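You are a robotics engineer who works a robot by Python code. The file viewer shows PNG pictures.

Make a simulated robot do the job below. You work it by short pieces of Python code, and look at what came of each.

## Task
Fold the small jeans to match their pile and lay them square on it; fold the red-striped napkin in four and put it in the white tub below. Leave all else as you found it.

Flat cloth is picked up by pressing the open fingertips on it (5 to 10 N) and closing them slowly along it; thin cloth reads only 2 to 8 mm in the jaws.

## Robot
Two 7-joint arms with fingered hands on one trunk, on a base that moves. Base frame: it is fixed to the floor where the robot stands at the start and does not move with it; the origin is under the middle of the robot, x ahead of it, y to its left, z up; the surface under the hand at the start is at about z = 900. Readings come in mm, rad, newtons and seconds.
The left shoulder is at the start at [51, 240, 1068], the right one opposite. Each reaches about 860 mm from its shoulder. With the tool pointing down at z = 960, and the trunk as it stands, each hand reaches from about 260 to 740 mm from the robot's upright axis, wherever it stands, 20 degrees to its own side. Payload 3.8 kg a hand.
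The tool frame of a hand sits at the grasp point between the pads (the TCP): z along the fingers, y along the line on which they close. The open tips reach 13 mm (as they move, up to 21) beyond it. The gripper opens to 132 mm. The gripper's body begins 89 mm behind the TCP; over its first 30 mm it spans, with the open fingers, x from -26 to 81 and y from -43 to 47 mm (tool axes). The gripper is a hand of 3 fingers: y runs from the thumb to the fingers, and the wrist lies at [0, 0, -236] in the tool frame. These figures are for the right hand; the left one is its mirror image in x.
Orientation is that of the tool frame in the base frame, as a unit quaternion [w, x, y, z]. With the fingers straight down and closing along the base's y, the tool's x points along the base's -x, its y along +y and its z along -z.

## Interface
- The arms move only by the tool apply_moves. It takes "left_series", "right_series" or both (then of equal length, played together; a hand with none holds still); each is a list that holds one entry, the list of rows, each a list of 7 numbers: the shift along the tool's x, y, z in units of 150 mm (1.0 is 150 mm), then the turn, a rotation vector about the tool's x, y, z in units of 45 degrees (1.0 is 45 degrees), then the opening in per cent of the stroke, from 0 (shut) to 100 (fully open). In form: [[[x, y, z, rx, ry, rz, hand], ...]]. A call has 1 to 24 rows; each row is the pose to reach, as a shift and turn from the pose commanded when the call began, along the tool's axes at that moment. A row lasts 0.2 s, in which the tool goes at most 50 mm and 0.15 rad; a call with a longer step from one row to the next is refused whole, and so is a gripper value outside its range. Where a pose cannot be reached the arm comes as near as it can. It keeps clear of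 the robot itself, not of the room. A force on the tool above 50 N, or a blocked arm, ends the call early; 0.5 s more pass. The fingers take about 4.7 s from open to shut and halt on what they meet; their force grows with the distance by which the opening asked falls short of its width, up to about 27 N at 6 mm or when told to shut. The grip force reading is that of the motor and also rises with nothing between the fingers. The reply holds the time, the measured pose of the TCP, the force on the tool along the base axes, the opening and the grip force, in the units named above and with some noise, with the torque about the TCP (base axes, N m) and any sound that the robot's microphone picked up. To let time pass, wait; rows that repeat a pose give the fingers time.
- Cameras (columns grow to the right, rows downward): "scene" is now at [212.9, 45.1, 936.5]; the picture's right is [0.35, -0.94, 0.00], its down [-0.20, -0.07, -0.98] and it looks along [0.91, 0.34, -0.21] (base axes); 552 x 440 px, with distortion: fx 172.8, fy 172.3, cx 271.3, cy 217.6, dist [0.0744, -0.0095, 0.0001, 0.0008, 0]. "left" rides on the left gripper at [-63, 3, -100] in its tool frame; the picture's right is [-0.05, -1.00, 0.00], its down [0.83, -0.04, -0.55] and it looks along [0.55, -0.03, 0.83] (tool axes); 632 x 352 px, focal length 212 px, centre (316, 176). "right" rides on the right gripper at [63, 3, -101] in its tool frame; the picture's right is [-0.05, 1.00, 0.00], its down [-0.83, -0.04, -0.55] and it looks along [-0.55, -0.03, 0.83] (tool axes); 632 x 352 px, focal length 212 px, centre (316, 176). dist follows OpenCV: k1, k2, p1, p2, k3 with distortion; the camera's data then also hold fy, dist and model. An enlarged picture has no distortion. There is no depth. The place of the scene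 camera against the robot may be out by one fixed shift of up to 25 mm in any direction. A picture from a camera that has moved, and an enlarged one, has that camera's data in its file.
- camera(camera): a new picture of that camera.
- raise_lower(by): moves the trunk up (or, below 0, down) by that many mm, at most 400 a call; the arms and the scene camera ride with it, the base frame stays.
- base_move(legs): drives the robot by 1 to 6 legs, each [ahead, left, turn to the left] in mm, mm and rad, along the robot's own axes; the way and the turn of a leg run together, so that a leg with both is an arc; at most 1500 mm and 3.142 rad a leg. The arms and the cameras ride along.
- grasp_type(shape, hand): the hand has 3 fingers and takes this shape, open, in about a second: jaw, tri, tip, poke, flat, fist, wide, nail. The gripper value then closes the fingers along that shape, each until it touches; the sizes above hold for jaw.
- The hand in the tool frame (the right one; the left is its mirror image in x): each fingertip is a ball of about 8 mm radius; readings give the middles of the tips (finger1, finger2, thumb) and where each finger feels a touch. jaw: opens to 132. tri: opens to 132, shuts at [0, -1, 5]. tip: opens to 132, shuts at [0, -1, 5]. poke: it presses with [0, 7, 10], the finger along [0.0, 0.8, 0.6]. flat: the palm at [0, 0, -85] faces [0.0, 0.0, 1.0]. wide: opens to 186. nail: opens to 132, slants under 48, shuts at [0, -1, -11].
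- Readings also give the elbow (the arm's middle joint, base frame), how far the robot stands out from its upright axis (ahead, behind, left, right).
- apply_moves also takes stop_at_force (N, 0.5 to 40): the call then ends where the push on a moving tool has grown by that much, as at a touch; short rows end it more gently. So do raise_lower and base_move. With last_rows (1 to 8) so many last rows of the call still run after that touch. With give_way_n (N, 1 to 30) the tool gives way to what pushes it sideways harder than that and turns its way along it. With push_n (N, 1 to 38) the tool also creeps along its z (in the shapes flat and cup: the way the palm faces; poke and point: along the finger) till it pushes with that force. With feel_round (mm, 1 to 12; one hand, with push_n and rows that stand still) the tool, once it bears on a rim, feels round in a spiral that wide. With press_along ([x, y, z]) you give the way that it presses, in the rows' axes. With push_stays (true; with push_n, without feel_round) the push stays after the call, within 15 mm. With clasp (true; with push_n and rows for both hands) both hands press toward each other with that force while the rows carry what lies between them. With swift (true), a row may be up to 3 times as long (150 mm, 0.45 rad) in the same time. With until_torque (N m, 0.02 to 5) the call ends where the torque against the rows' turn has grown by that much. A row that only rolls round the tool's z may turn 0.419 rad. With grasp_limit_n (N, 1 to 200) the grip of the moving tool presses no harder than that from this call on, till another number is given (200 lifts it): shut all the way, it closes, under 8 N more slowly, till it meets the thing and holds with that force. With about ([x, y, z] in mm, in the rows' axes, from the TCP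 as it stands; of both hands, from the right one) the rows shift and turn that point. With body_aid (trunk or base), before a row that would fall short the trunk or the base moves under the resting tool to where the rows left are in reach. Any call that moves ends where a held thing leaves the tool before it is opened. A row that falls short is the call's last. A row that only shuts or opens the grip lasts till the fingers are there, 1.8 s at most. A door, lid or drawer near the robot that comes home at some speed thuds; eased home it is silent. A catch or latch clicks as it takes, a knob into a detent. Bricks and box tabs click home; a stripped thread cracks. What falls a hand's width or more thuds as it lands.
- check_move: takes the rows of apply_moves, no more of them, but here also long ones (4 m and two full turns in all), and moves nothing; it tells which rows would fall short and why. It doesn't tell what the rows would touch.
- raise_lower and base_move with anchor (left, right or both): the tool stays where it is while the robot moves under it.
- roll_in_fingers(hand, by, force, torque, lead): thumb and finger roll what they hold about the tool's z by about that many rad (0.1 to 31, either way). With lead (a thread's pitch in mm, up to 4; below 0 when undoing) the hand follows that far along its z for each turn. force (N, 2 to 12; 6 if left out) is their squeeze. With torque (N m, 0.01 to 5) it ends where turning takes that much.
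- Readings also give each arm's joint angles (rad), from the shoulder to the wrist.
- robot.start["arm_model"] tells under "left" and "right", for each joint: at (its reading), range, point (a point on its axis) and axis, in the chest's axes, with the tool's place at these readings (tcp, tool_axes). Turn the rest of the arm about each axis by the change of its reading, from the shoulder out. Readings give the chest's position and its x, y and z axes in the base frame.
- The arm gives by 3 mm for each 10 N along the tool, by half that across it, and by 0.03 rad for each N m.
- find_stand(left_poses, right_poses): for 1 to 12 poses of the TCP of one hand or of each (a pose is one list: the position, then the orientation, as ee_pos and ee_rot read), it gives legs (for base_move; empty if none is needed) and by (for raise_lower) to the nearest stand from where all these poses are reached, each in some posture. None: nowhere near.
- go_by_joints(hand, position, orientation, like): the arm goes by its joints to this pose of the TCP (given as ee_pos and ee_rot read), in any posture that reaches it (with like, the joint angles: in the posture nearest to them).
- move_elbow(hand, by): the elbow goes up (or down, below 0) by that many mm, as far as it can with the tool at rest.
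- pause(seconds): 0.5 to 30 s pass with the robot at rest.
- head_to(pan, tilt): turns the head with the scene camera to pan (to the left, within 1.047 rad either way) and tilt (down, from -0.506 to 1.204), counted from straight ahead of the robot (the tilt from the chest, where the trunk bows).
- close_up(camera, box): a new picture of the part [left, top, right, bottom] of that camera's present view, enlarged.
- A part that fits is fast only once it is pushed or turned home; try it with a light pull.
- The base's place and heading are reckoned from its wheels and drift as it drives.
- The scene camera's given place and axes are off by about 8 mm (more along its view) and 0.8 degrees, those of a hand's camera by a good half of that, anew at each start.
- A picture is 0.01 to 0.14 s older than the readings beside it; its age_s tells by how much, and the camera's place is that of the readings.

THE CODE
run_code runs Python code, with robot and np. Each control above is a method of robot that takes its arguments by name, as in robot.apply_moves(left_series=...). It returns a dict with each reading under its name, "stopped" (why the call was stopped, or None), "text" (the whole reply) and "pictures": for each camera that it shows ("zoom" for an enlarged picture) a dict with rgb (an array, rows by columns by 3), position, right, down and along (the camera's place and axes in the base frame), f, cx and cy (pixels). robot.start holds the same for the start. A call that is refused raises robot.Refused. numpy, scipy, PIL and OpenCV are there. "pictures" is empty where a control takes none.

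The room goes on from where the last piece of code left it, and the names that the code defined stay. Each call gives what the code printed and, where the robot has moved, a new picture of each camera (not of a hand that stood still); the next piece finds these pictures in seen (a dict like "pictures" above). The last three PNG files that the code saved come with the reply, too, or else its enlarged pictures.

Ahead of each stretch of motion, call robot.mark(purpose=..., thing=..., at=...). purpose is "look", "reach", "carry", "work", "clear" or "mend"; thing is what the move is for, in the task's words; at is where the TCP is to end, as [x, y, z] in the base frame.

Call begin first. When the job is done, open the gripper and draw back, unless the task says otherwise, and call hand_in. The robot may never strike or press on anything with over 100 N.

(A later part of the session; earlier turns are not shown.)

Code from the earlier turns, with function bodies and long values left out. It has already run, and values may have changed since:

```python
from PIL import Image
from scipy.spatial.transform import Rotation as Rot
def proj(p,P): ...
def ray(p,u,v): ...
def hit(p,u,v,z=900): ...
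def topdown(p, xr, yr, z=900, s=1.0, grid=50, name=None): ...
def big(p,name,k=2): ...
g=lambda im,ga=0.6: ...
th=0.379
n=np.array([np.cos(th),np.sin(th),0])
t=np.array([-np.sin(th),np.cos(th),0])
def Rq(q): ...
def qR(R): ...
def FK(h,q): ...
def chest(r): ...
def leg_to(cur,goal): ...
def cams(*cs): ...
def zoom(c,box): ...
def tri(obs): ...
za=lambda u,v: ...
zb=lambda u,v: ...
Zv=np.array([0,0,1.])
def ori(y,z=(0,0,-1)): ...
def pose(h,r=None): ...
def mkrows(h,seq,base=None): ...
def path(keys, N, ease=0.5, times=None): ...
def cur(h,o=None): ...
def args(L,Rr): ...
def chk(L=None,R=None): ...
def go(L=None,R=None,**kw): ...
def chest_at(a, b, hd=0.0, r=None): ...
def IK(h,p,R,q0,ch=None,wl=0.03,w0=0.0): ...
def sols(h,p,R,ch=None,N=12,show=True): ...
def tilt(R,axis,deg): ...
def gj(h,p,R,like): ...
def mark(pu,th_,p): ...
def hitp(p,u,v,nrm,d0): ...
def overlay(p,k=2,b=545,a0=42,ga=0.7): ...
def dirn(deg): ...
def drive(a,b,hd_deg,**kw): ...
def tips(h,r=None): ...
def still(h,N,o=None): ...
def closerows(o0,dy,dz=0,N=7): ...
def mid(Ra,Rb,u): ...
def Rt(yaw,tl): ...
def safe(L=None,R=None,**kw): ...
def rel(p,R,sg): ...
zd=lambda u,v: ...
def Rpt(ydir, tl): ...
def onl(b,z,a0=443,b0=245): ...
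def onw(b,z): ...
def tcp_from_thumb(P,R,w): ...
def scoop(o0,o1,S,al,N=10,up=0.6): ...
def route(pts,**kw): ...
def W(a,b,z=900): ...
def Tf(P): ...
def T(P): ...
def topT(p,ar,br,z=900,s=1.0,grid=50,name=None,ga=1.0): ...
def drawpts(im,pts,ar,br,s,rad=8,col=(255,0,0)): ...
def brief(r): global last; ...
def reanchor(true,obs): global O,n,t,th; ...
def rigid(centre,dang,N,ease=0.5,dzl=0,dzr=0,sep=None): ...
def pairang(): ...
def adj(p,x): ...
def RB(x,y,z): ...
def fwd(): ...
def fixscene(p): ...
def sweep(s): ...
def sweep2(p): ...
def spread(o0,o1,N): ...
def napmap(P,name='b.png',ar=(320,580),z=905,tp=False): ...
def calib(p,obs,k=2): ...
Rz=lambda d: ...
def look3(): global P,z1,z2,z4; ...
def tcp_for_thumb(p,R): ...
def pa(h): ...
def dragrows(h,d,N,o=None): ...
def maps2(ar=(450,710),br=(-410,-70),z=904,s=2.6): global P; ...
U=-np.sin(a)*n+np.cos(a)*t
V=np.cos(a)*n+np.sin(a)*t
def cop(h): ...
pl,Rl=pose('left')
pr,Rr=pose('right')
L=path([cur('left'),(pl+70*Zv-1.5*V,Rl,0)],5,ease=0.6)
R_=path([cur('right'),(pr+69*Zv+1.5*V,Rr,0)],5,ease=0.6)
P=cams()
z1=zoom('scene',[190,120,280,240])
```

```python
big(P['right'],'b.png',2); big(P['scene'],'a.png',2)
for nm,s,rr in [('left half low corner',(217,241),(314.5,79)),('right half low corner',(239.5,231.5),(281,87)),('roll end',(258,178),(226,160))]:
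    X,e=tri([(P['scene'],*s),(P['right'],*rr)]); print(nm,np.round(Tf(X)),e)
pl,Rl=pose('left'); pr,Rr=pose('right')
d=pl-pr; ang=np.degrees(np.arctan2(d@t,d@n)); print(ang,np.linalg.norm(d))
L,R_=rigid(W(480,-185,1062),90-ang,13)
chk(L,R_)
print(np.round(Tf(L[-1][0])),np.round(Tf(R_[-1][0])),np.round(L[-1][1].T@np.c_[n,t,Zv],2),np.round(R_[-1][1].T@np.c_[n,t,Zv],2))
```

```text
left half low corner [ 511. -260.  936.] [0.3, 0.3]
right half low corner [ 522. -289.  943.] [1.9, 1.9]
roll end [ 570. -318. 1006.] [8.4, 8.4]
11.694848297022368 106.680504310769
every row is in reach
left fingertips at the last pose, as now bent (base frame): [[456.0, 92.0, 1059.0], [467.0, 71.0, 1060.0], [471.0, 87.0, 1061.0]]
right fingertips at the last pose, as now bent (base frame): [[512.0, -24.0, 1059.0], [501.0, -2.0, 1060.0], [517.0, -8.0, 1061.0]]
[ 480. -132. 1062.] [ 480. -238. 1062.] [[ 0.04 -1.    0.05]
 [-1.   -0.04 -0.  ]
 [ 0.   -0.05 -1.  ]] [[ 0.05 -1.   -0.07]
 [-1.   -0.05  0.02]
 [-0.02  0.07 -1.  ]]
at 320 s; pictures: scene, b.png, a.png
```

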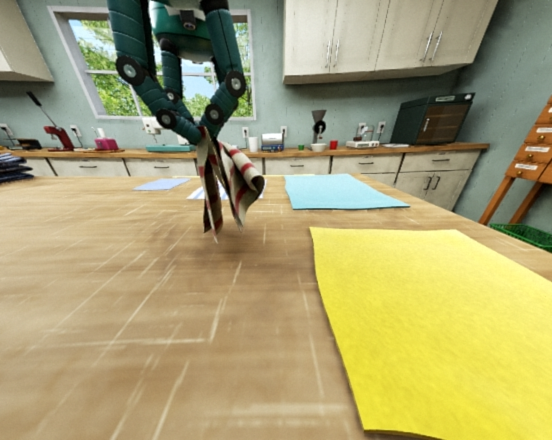

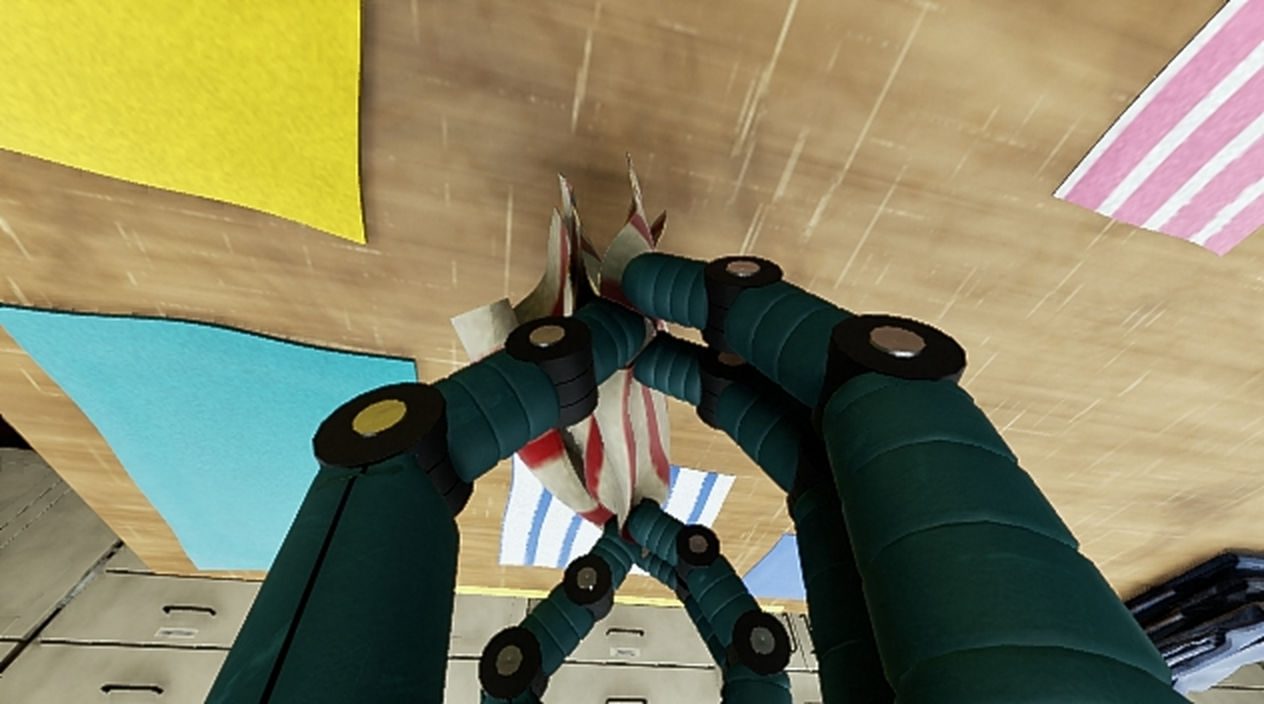

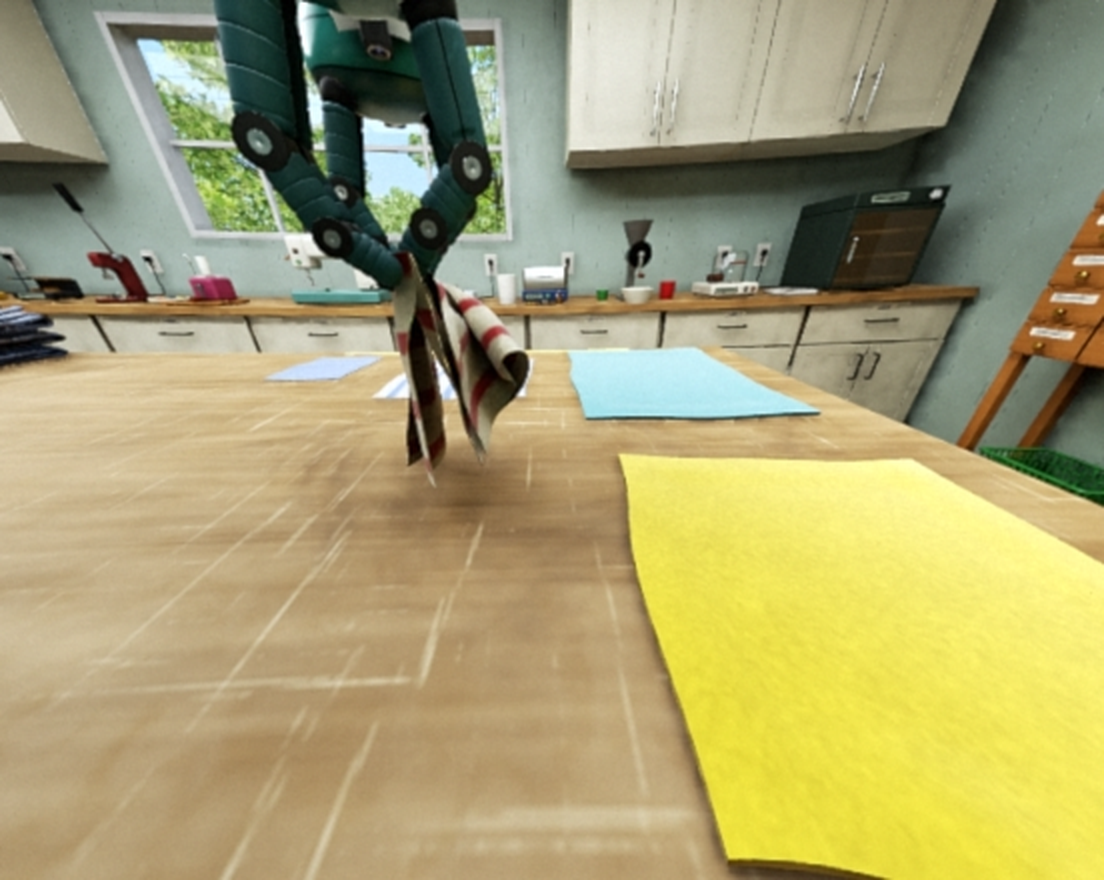

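```python
pl,Rl=pose('left'); pr,Rr=pose('right')
Rl0=Rl.copy(); pl0=pl.copy()
dv=(pl-pr); dv[2]=0; dv/=np.linalg.norm(dv)
Rl1=tilt(ori(Rz(70)@U),U,5)
L=path([cur('left'),(pl-5*dv,Rl1,0)],10,ease=0.5)
mark('mend','red-striped napkin',pl-5*dv)
r=safe(L,None)
def look4():
    global P
    P=cams()
    big(zoom('right',[140,0,500,300]),'b.png',2); big(zoom('left',[140,0,500,300]),'c.png',2)
    z1=zoom('scene',[150,100,310,270]); Image.fromarray(g(z1['rgb'],0.75)).resize((1104,886),Image.LANCZOS).save('a.png')
look4()
```

```text
t=322.5 stopped=None base T[  96. -324.] hd=-0.3 trunk=[-480.0, 1.0] out=[600.0, 280.0, 370.0, 300.0]
 left: T[ 625.5 -237.8 1065.3] F[-5.4, -2.3, -0.4] w=3.1 gf=27.1 q=[1.763, 0.668, -1.218, 1.152, -1.388, 1.758, 0.785]
 right: T[ 529.2 -258.1 1065.4] F[5.1, 2.1, -0.5] w=5.5 gf=26.6 q=[2.379, 0.44, -1.969, 1.452, -0.777, 1.093, 2.452]
at 323 s; pictures: scene, left, b.png, c.png, a.png
```

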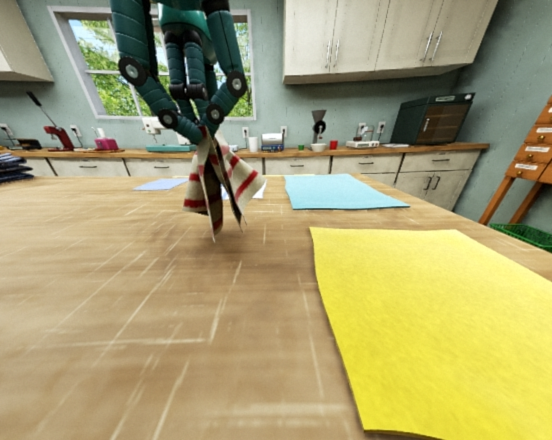

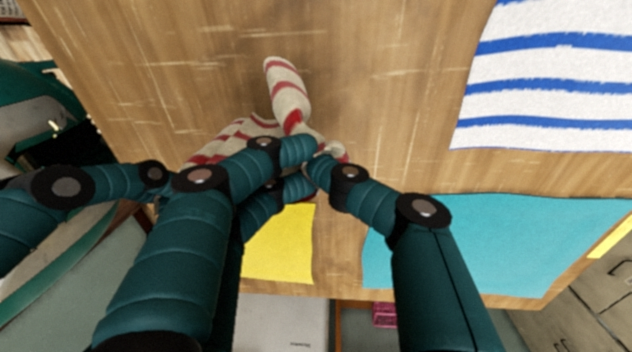

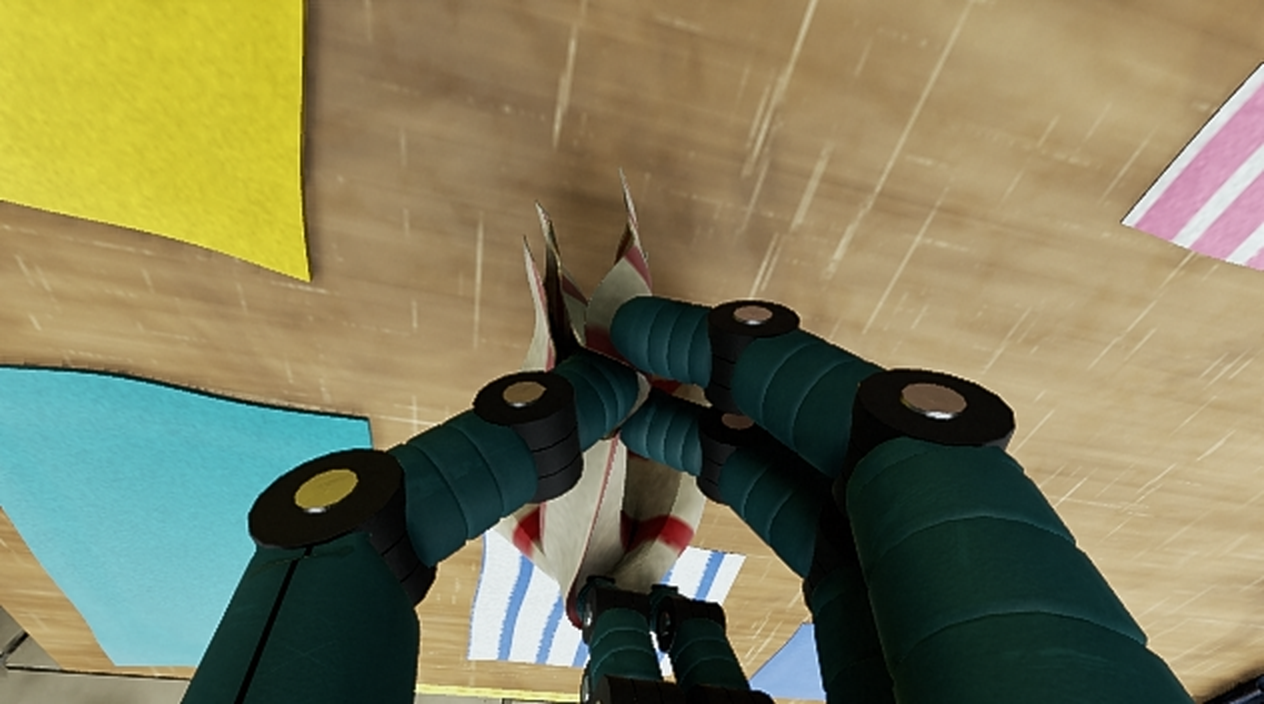

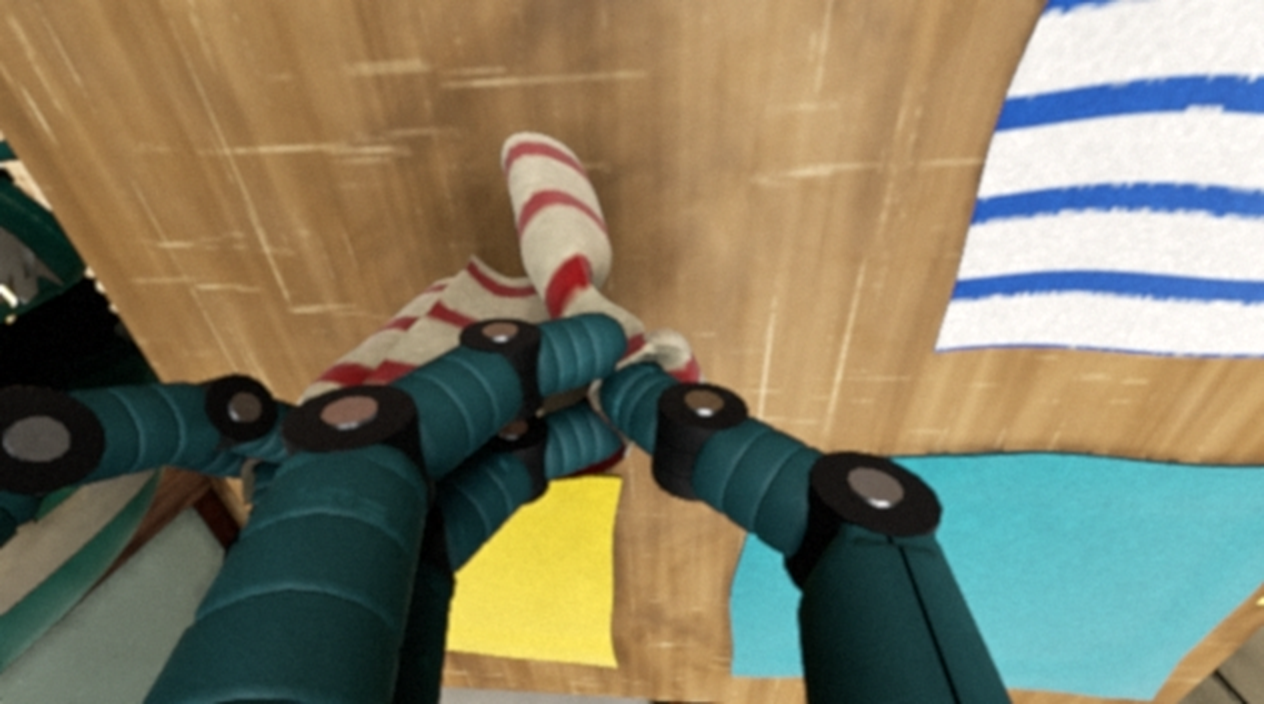

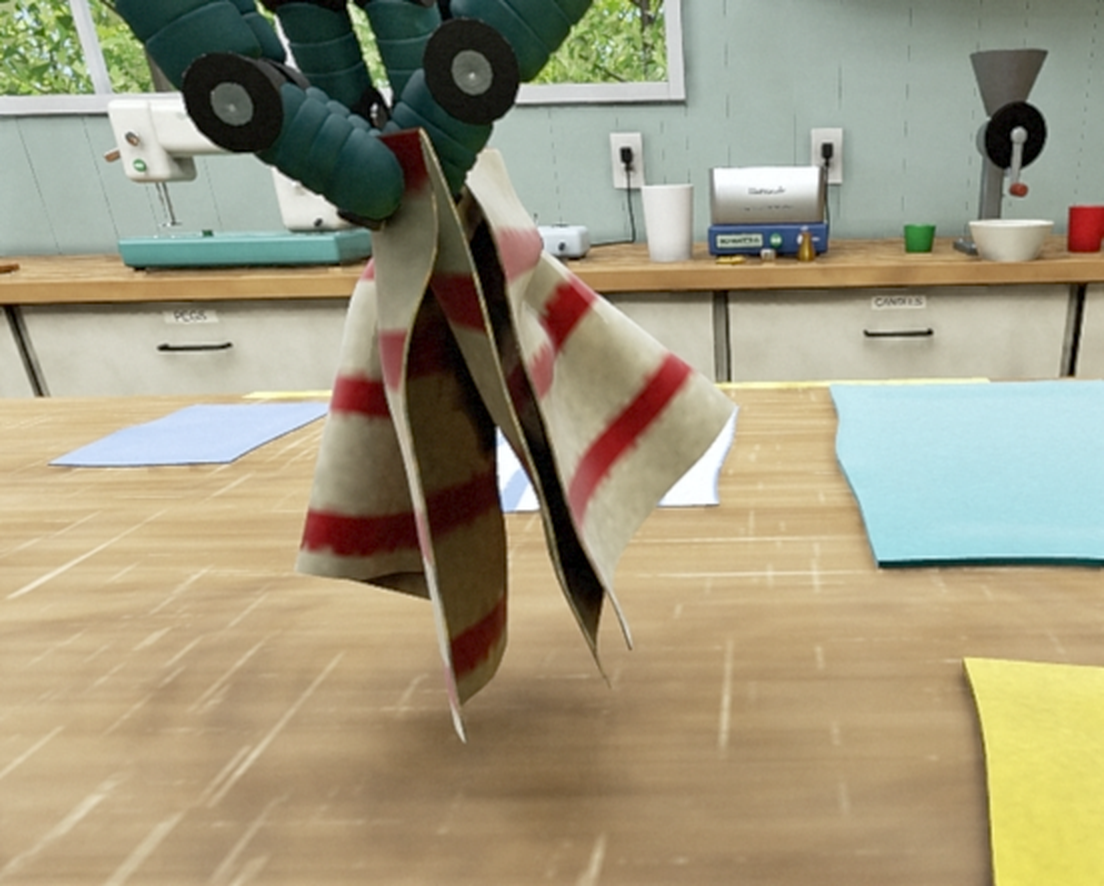

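```python
pl,Rl=pose('left'); pr,Rr=pose('right')
c0=(pl+pr)/2; d=pl-pr; a0=np.degrees(np.arctan2(d@t,d@n)); s0=np.linalg.norm(d); print(a0,s0)
def pair(c,ang,sep,rel,pitch=0,tl=3.5,tr=4):
    # ang: direction right hand -> left hand (deg from n, ccw); rel: extra ccw twist of the left hand; pitch: tools lean toward the thumb side (deg)
    v=np.cos(np.radians(ang))*n+np.sin(np.radians(ang))*t; u=np.cross(Zv,v)
    Rl_=tilt(tilt(ori(Rz(rel+2.3)@u),u,tl),v,-pitch); Rr_=tilt(tilt(ori(Rz(2.3)@u),u,-tr),v,-pitch)
    return (c+v*sep/2,Rl_,0),(c-v*sep/2,Rr_,0)
A,B=pair(c0,a0,s0,70,tl=5); print(np.degrees(Rot.from_matrix(A[1].T@Rl).magnitude()),np.degrees(Rot.from_matrix(B[1].T@Rr).magnitude()))
c1=W(500,-300,1068); L=[];R_=[]; N=13
for k in range(1,N+1):
    u=k/N; u=0.5*u+0.5*(3*u*u-2*u**3)
    A,B=pair(c0+(c1-c0)*u,a0+(90-a0)*u,93+6.5*u**2,70-35*u,tl=5.5,tr=4.5); L.append(A); R_.append(B)
mark('carry','red-striped napkin',R_[-1][0])
r=safe(L,R_)
def look4():
    global P
    P=cams()
    big(zoom('right',[140,0,500,300]),'b.png',2); big(zoom('left',[140,0,500,300]),'c.png',2)
    z1=zoom('scene',[150,100,370,290]); Image.fromarray(g(z1['rgb'],0.75)).resize((1104,886),Image.LANCZOS).save('a.png')
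look4()
```

```text
11.904404526541006 98.34012405930757
0.257815105606746 1.4543383079305572
t=326.2 stopped=None base T[  96. -324.] hd=-0.3 trunk=[-480.0, 1.0] out=[460.0, 280.0, 440.0, 380.0]
 left: T[ 501.  -249.9 1067.7] F[0.1, -0.1, -0.1] w=2.3 gf=27.2 q=[1.726, 0.935, -1.173, 1.868, -1.312, 1.576, 1.984]
 right: T[ 498.4 -349.1 1068.2] F[0.1, 0.2, -0.3] w=3.5 gf=27.0 q=[2.187, 0.798, -1.738, 1.759, -1.002, 1.211, 1.182]
at 327 s; pictures: scene, right, left, b.png, c.png, a.png
```

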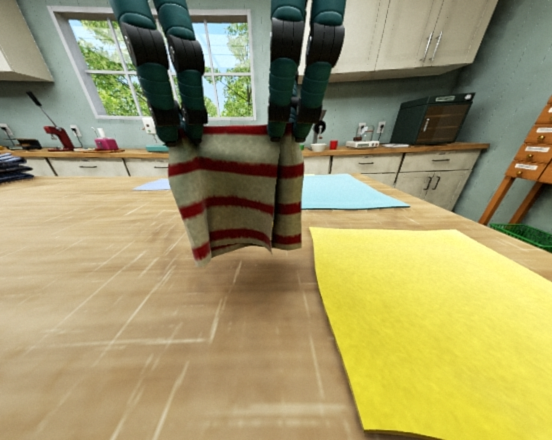

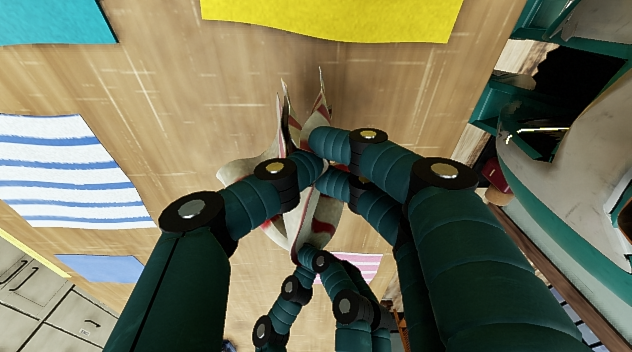

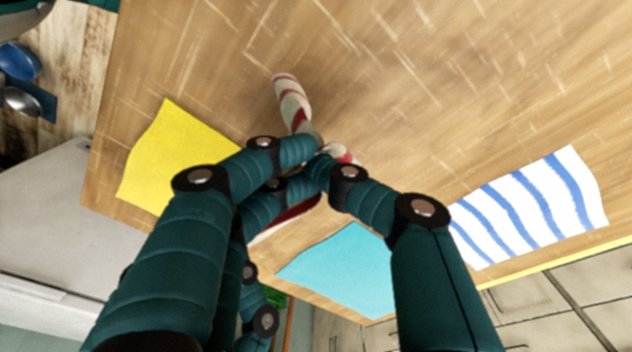

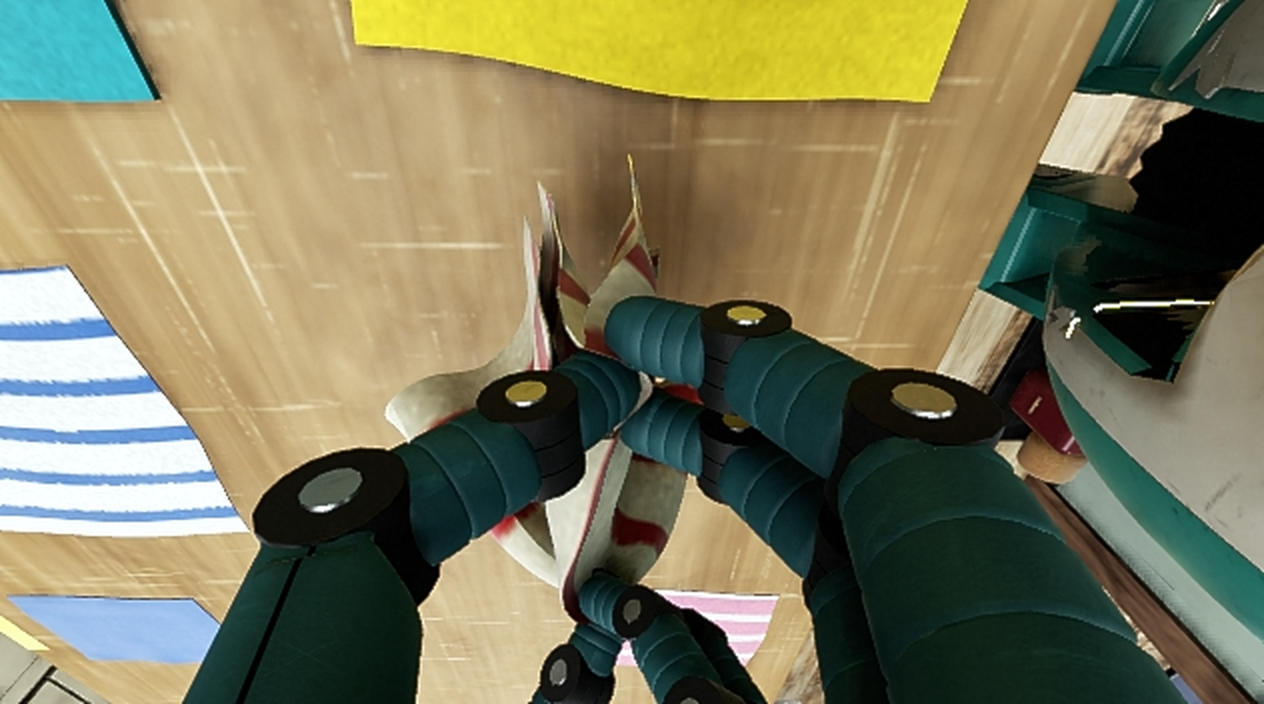

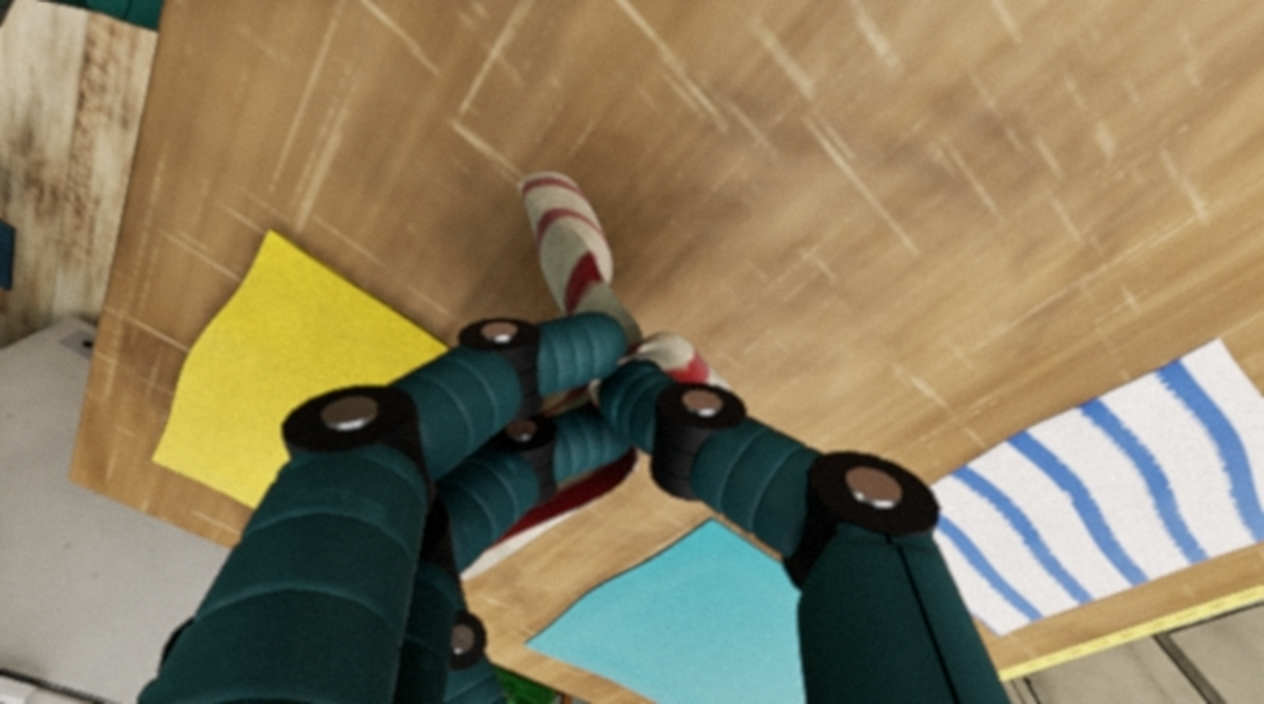

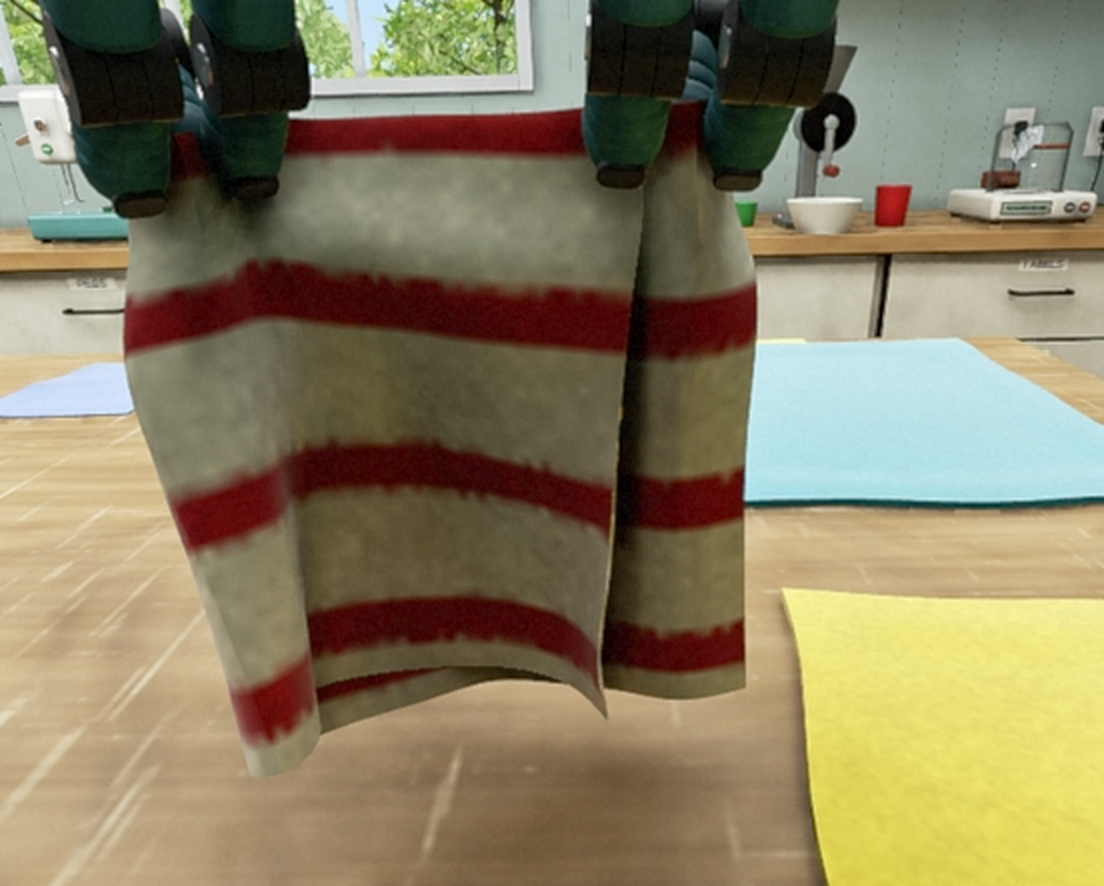

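```python
def legpath(c,lg,N=12):
    x,y,h=c; out=[]
    for k in range(N*8):
        hh=h+lg[2]*(k+0.5)/(N*8); x+=(lg[0]*np.cos(hh)-lg[1]*np.sin(hh))/(N*8); y+=(lg[0]*np.sin(hh)+lg[1]*np.cos(hh))/(N*8)
        if k%8==7: out.append((*np.round(Tf(np.array([x,y,0]))[:2]),round(np.degrees(hh-th))))
    return out
pts=[(-50,-690,0),(289,-1030,90),(1300,-1060,90),(1560,-620,135)]
c=list(last['robot x, y, heading'])
for a_,b_,hd in pts:
    G=W(a_,b_,0); gl=(G[0],G[1],th+np.radians(hd)); lg=leg_to(c,gl); print([tuple(int(v) for v in x) for x in legpath(c,lg,6)]); c=gl
```

```text
[(71, -385, 0), (47, -446, 0), (23, -507, 0), (-2, -568, 0), (-26, -629, 0), (-50, -690, 0)]
[(-39, -778, 14), (-5, -860, 29), (49, -930, 44), (119, -984, 59), (201, -1018, 74), (289, -1030, 89)]
[(458, -1035, 90), (626, -1040, 90), (795, -1045, 90), (963, -1050, 90), (1131, -1055, 90), (1300, -1060, 90)]
[(1366, -1003, 97), (1425, -938, 105), (1474, -866, 112), (1513, -788, 120), (1542, -705, 127), (1560, -620, 135)]
at 327 s; pictures: none, as the robot has not moved
```

```python
mark('carry','red-striped napkin',W(860,20,345))
r=route(pts)
P=cams()
big(P['scene'],'a.png',2)
```

```text
[[-1.4461e+02 -3.6659e+02  1.0000e-02]
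 [-7.9000e-01 -5.3329e+02  1.5700e+00]
 [-3.0000e+01 -1.0110e+03  0.0000e+00]
 [ 3.1504e+02 -4.1928e+02  7.9000e-01]]
t=348.2 stopped=None base T[1522. -479.] hd=142.2 trunk=[-480.0, 1.0] out=[460.0, 280.0, 440.0, 380.0]
 left: T[1152.6 -289.1 1067.4] F[0.0, 0.1, -0.3] w=0.0 gf=27.0 q=[1.73, 0.932, -1.176, 1.866, -1.312, 1.581, 1.988]
 right: T[1214.4 -211.7 1067.3] F[0.0, 0.0, -0.5] w=2.0 gf=26.5 q=[2.189, 0.796, -1.74, 1.759, -1.002, 1.211, 1.185]
 cut short: leg 2
at 348 s; pictures: scene, right, left, a.png
```

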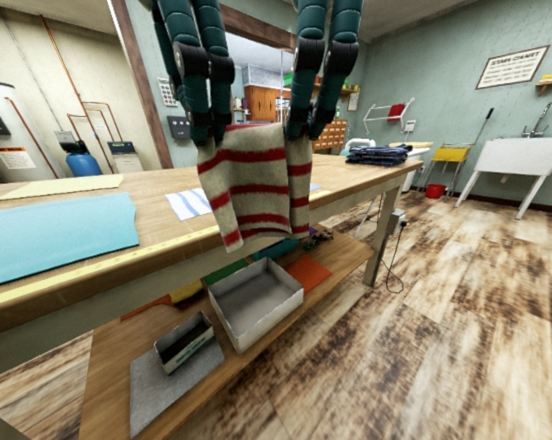

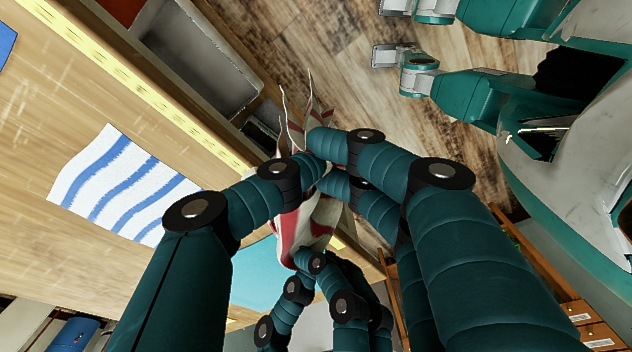

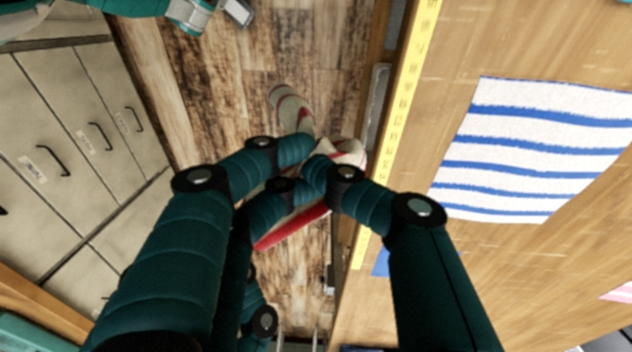

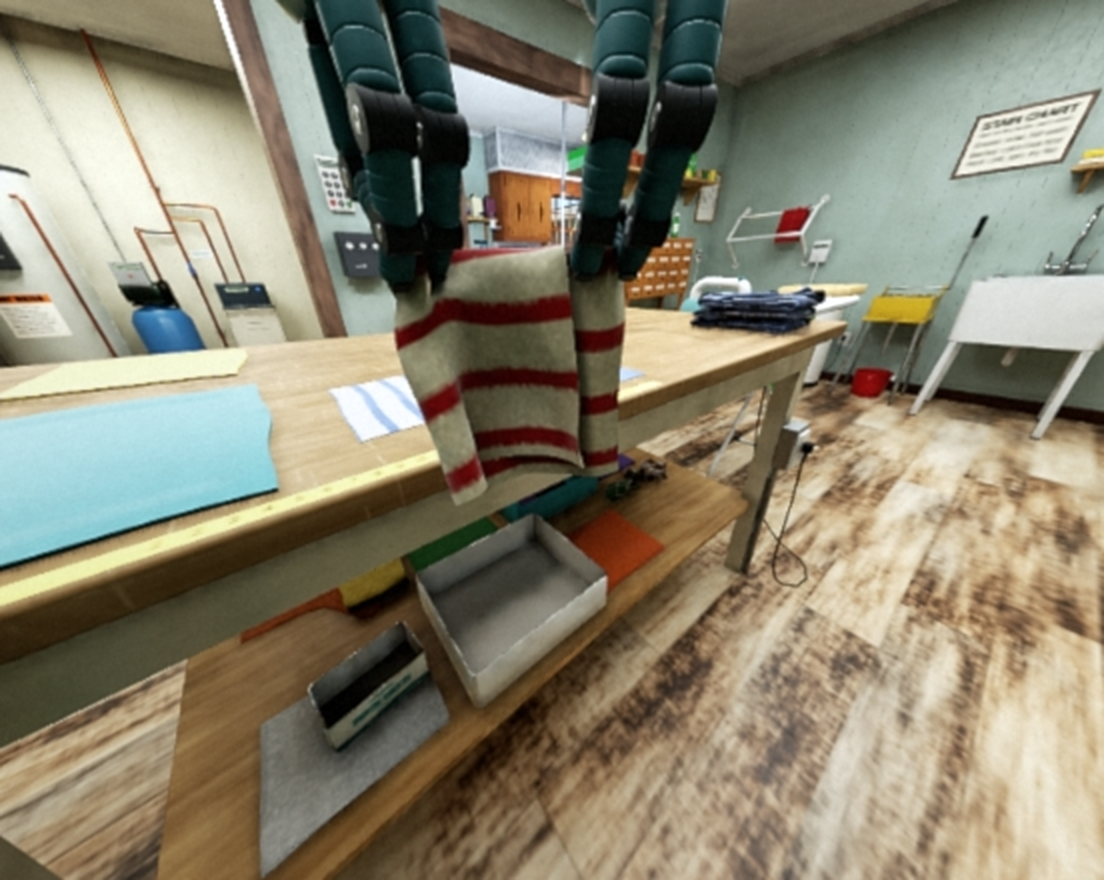

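```python
print(last['left_fingertips'],last['right_fingertips'])
big(zoom('right',[240,110,400,290]),'b.png',2); big(zoom('left',[230,110,390,260]),'c.png',2)
z1=zoom('scene',[180,90,330,210]); Image.fromarray(g(z1['rgb'],0.7)).resize((1104,886),Image.LANCZOS).save('a.png')
Pfar1=P
```

```text
[[-11.5, 8.0, 4.1], [12.1, 0.0, 1.7], [-0.3, -1.5, 0.9]] [[11.4, 2.7, 2.1], [-12.4, 5.8, 4.3], [0.4, -4.0, 1.8]]
at 350 s; pictures: b.png, c.png, a.png
```

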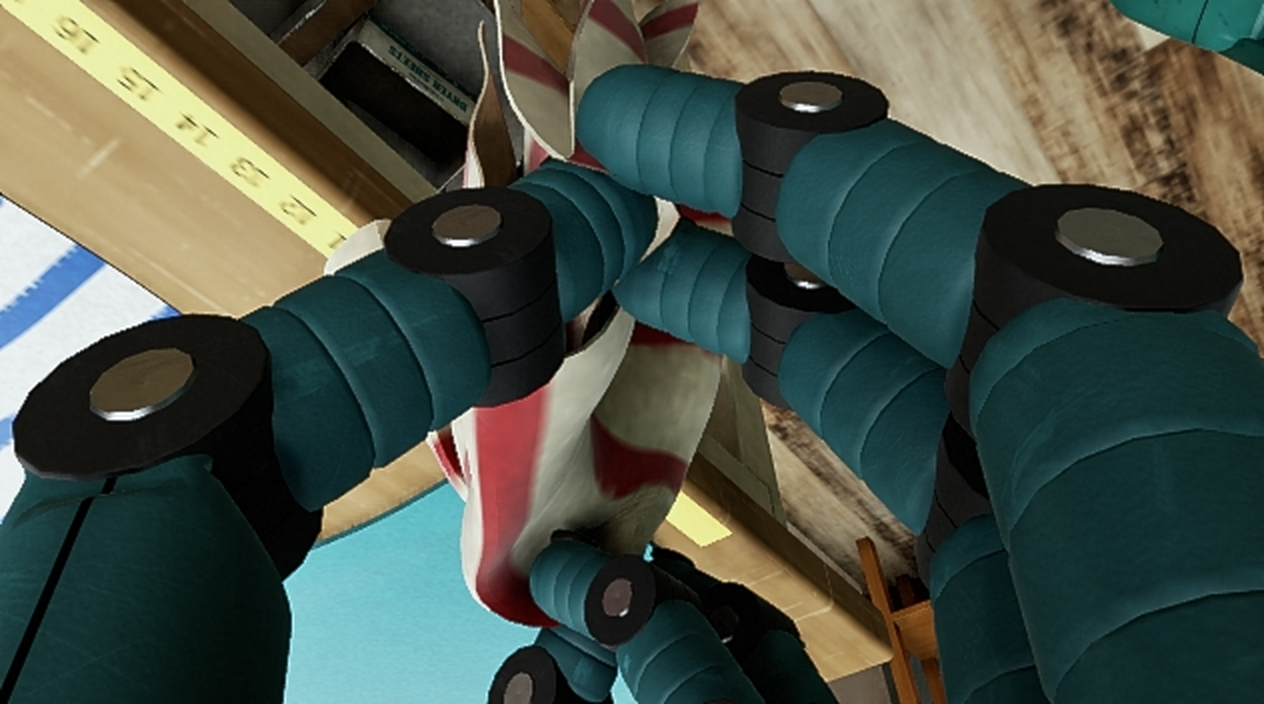

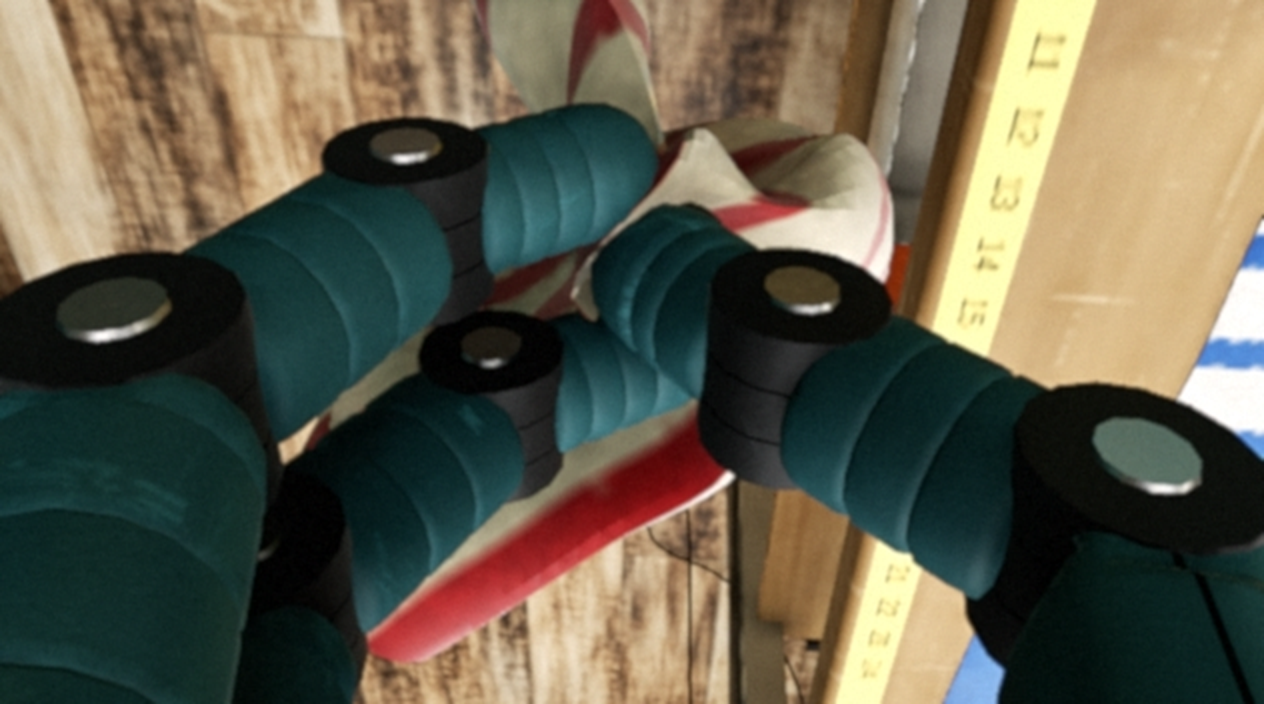

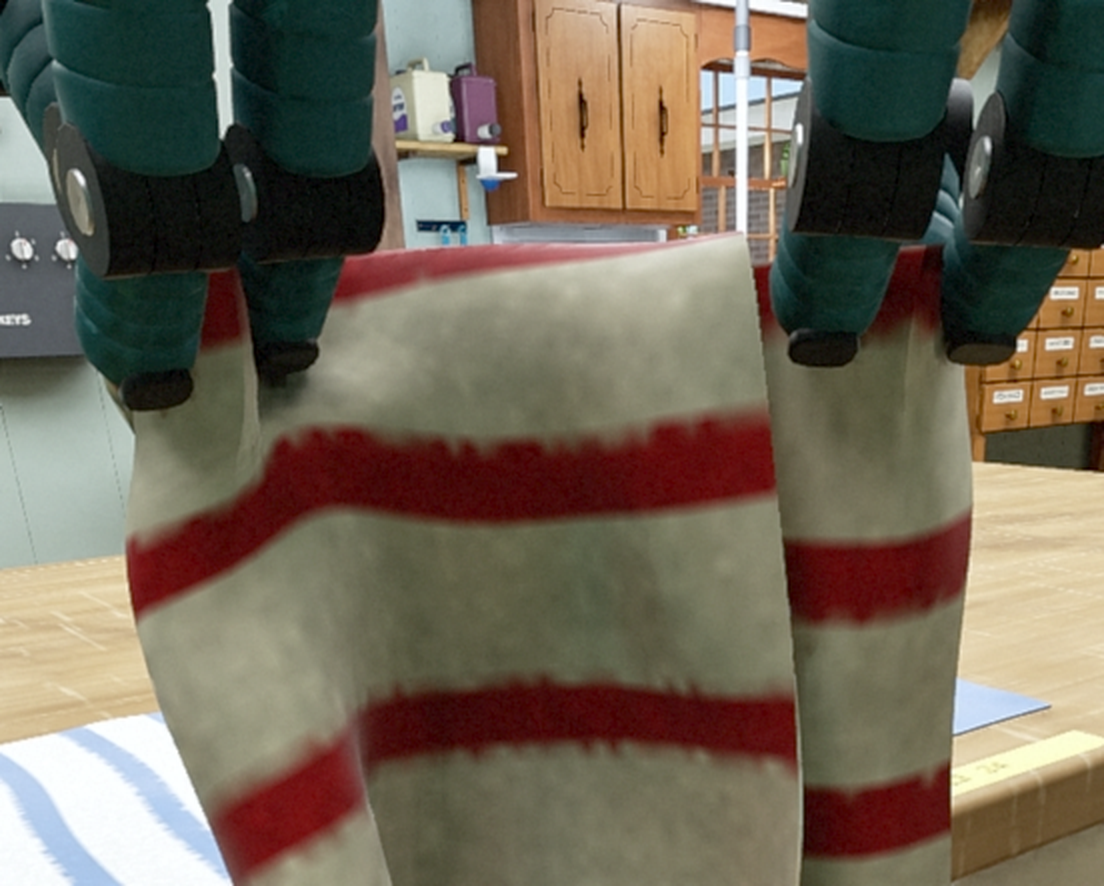

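```python
zs=zoom('scene',[195,245,315,365]); zr=zoom('right',[100,0,300,140])
big(zs,'a.png',2); big(zr,'b.png',2); big(Pfar1['right'],'c.png',2)
print(np.round(Tf(zs['position'])),np.round(Tf(zr['position'])))
```

```text
[1339. -335. 1058.] [1258. -156. 1164.]
at 350 s; pictures: a.png, b.png, c.png
```

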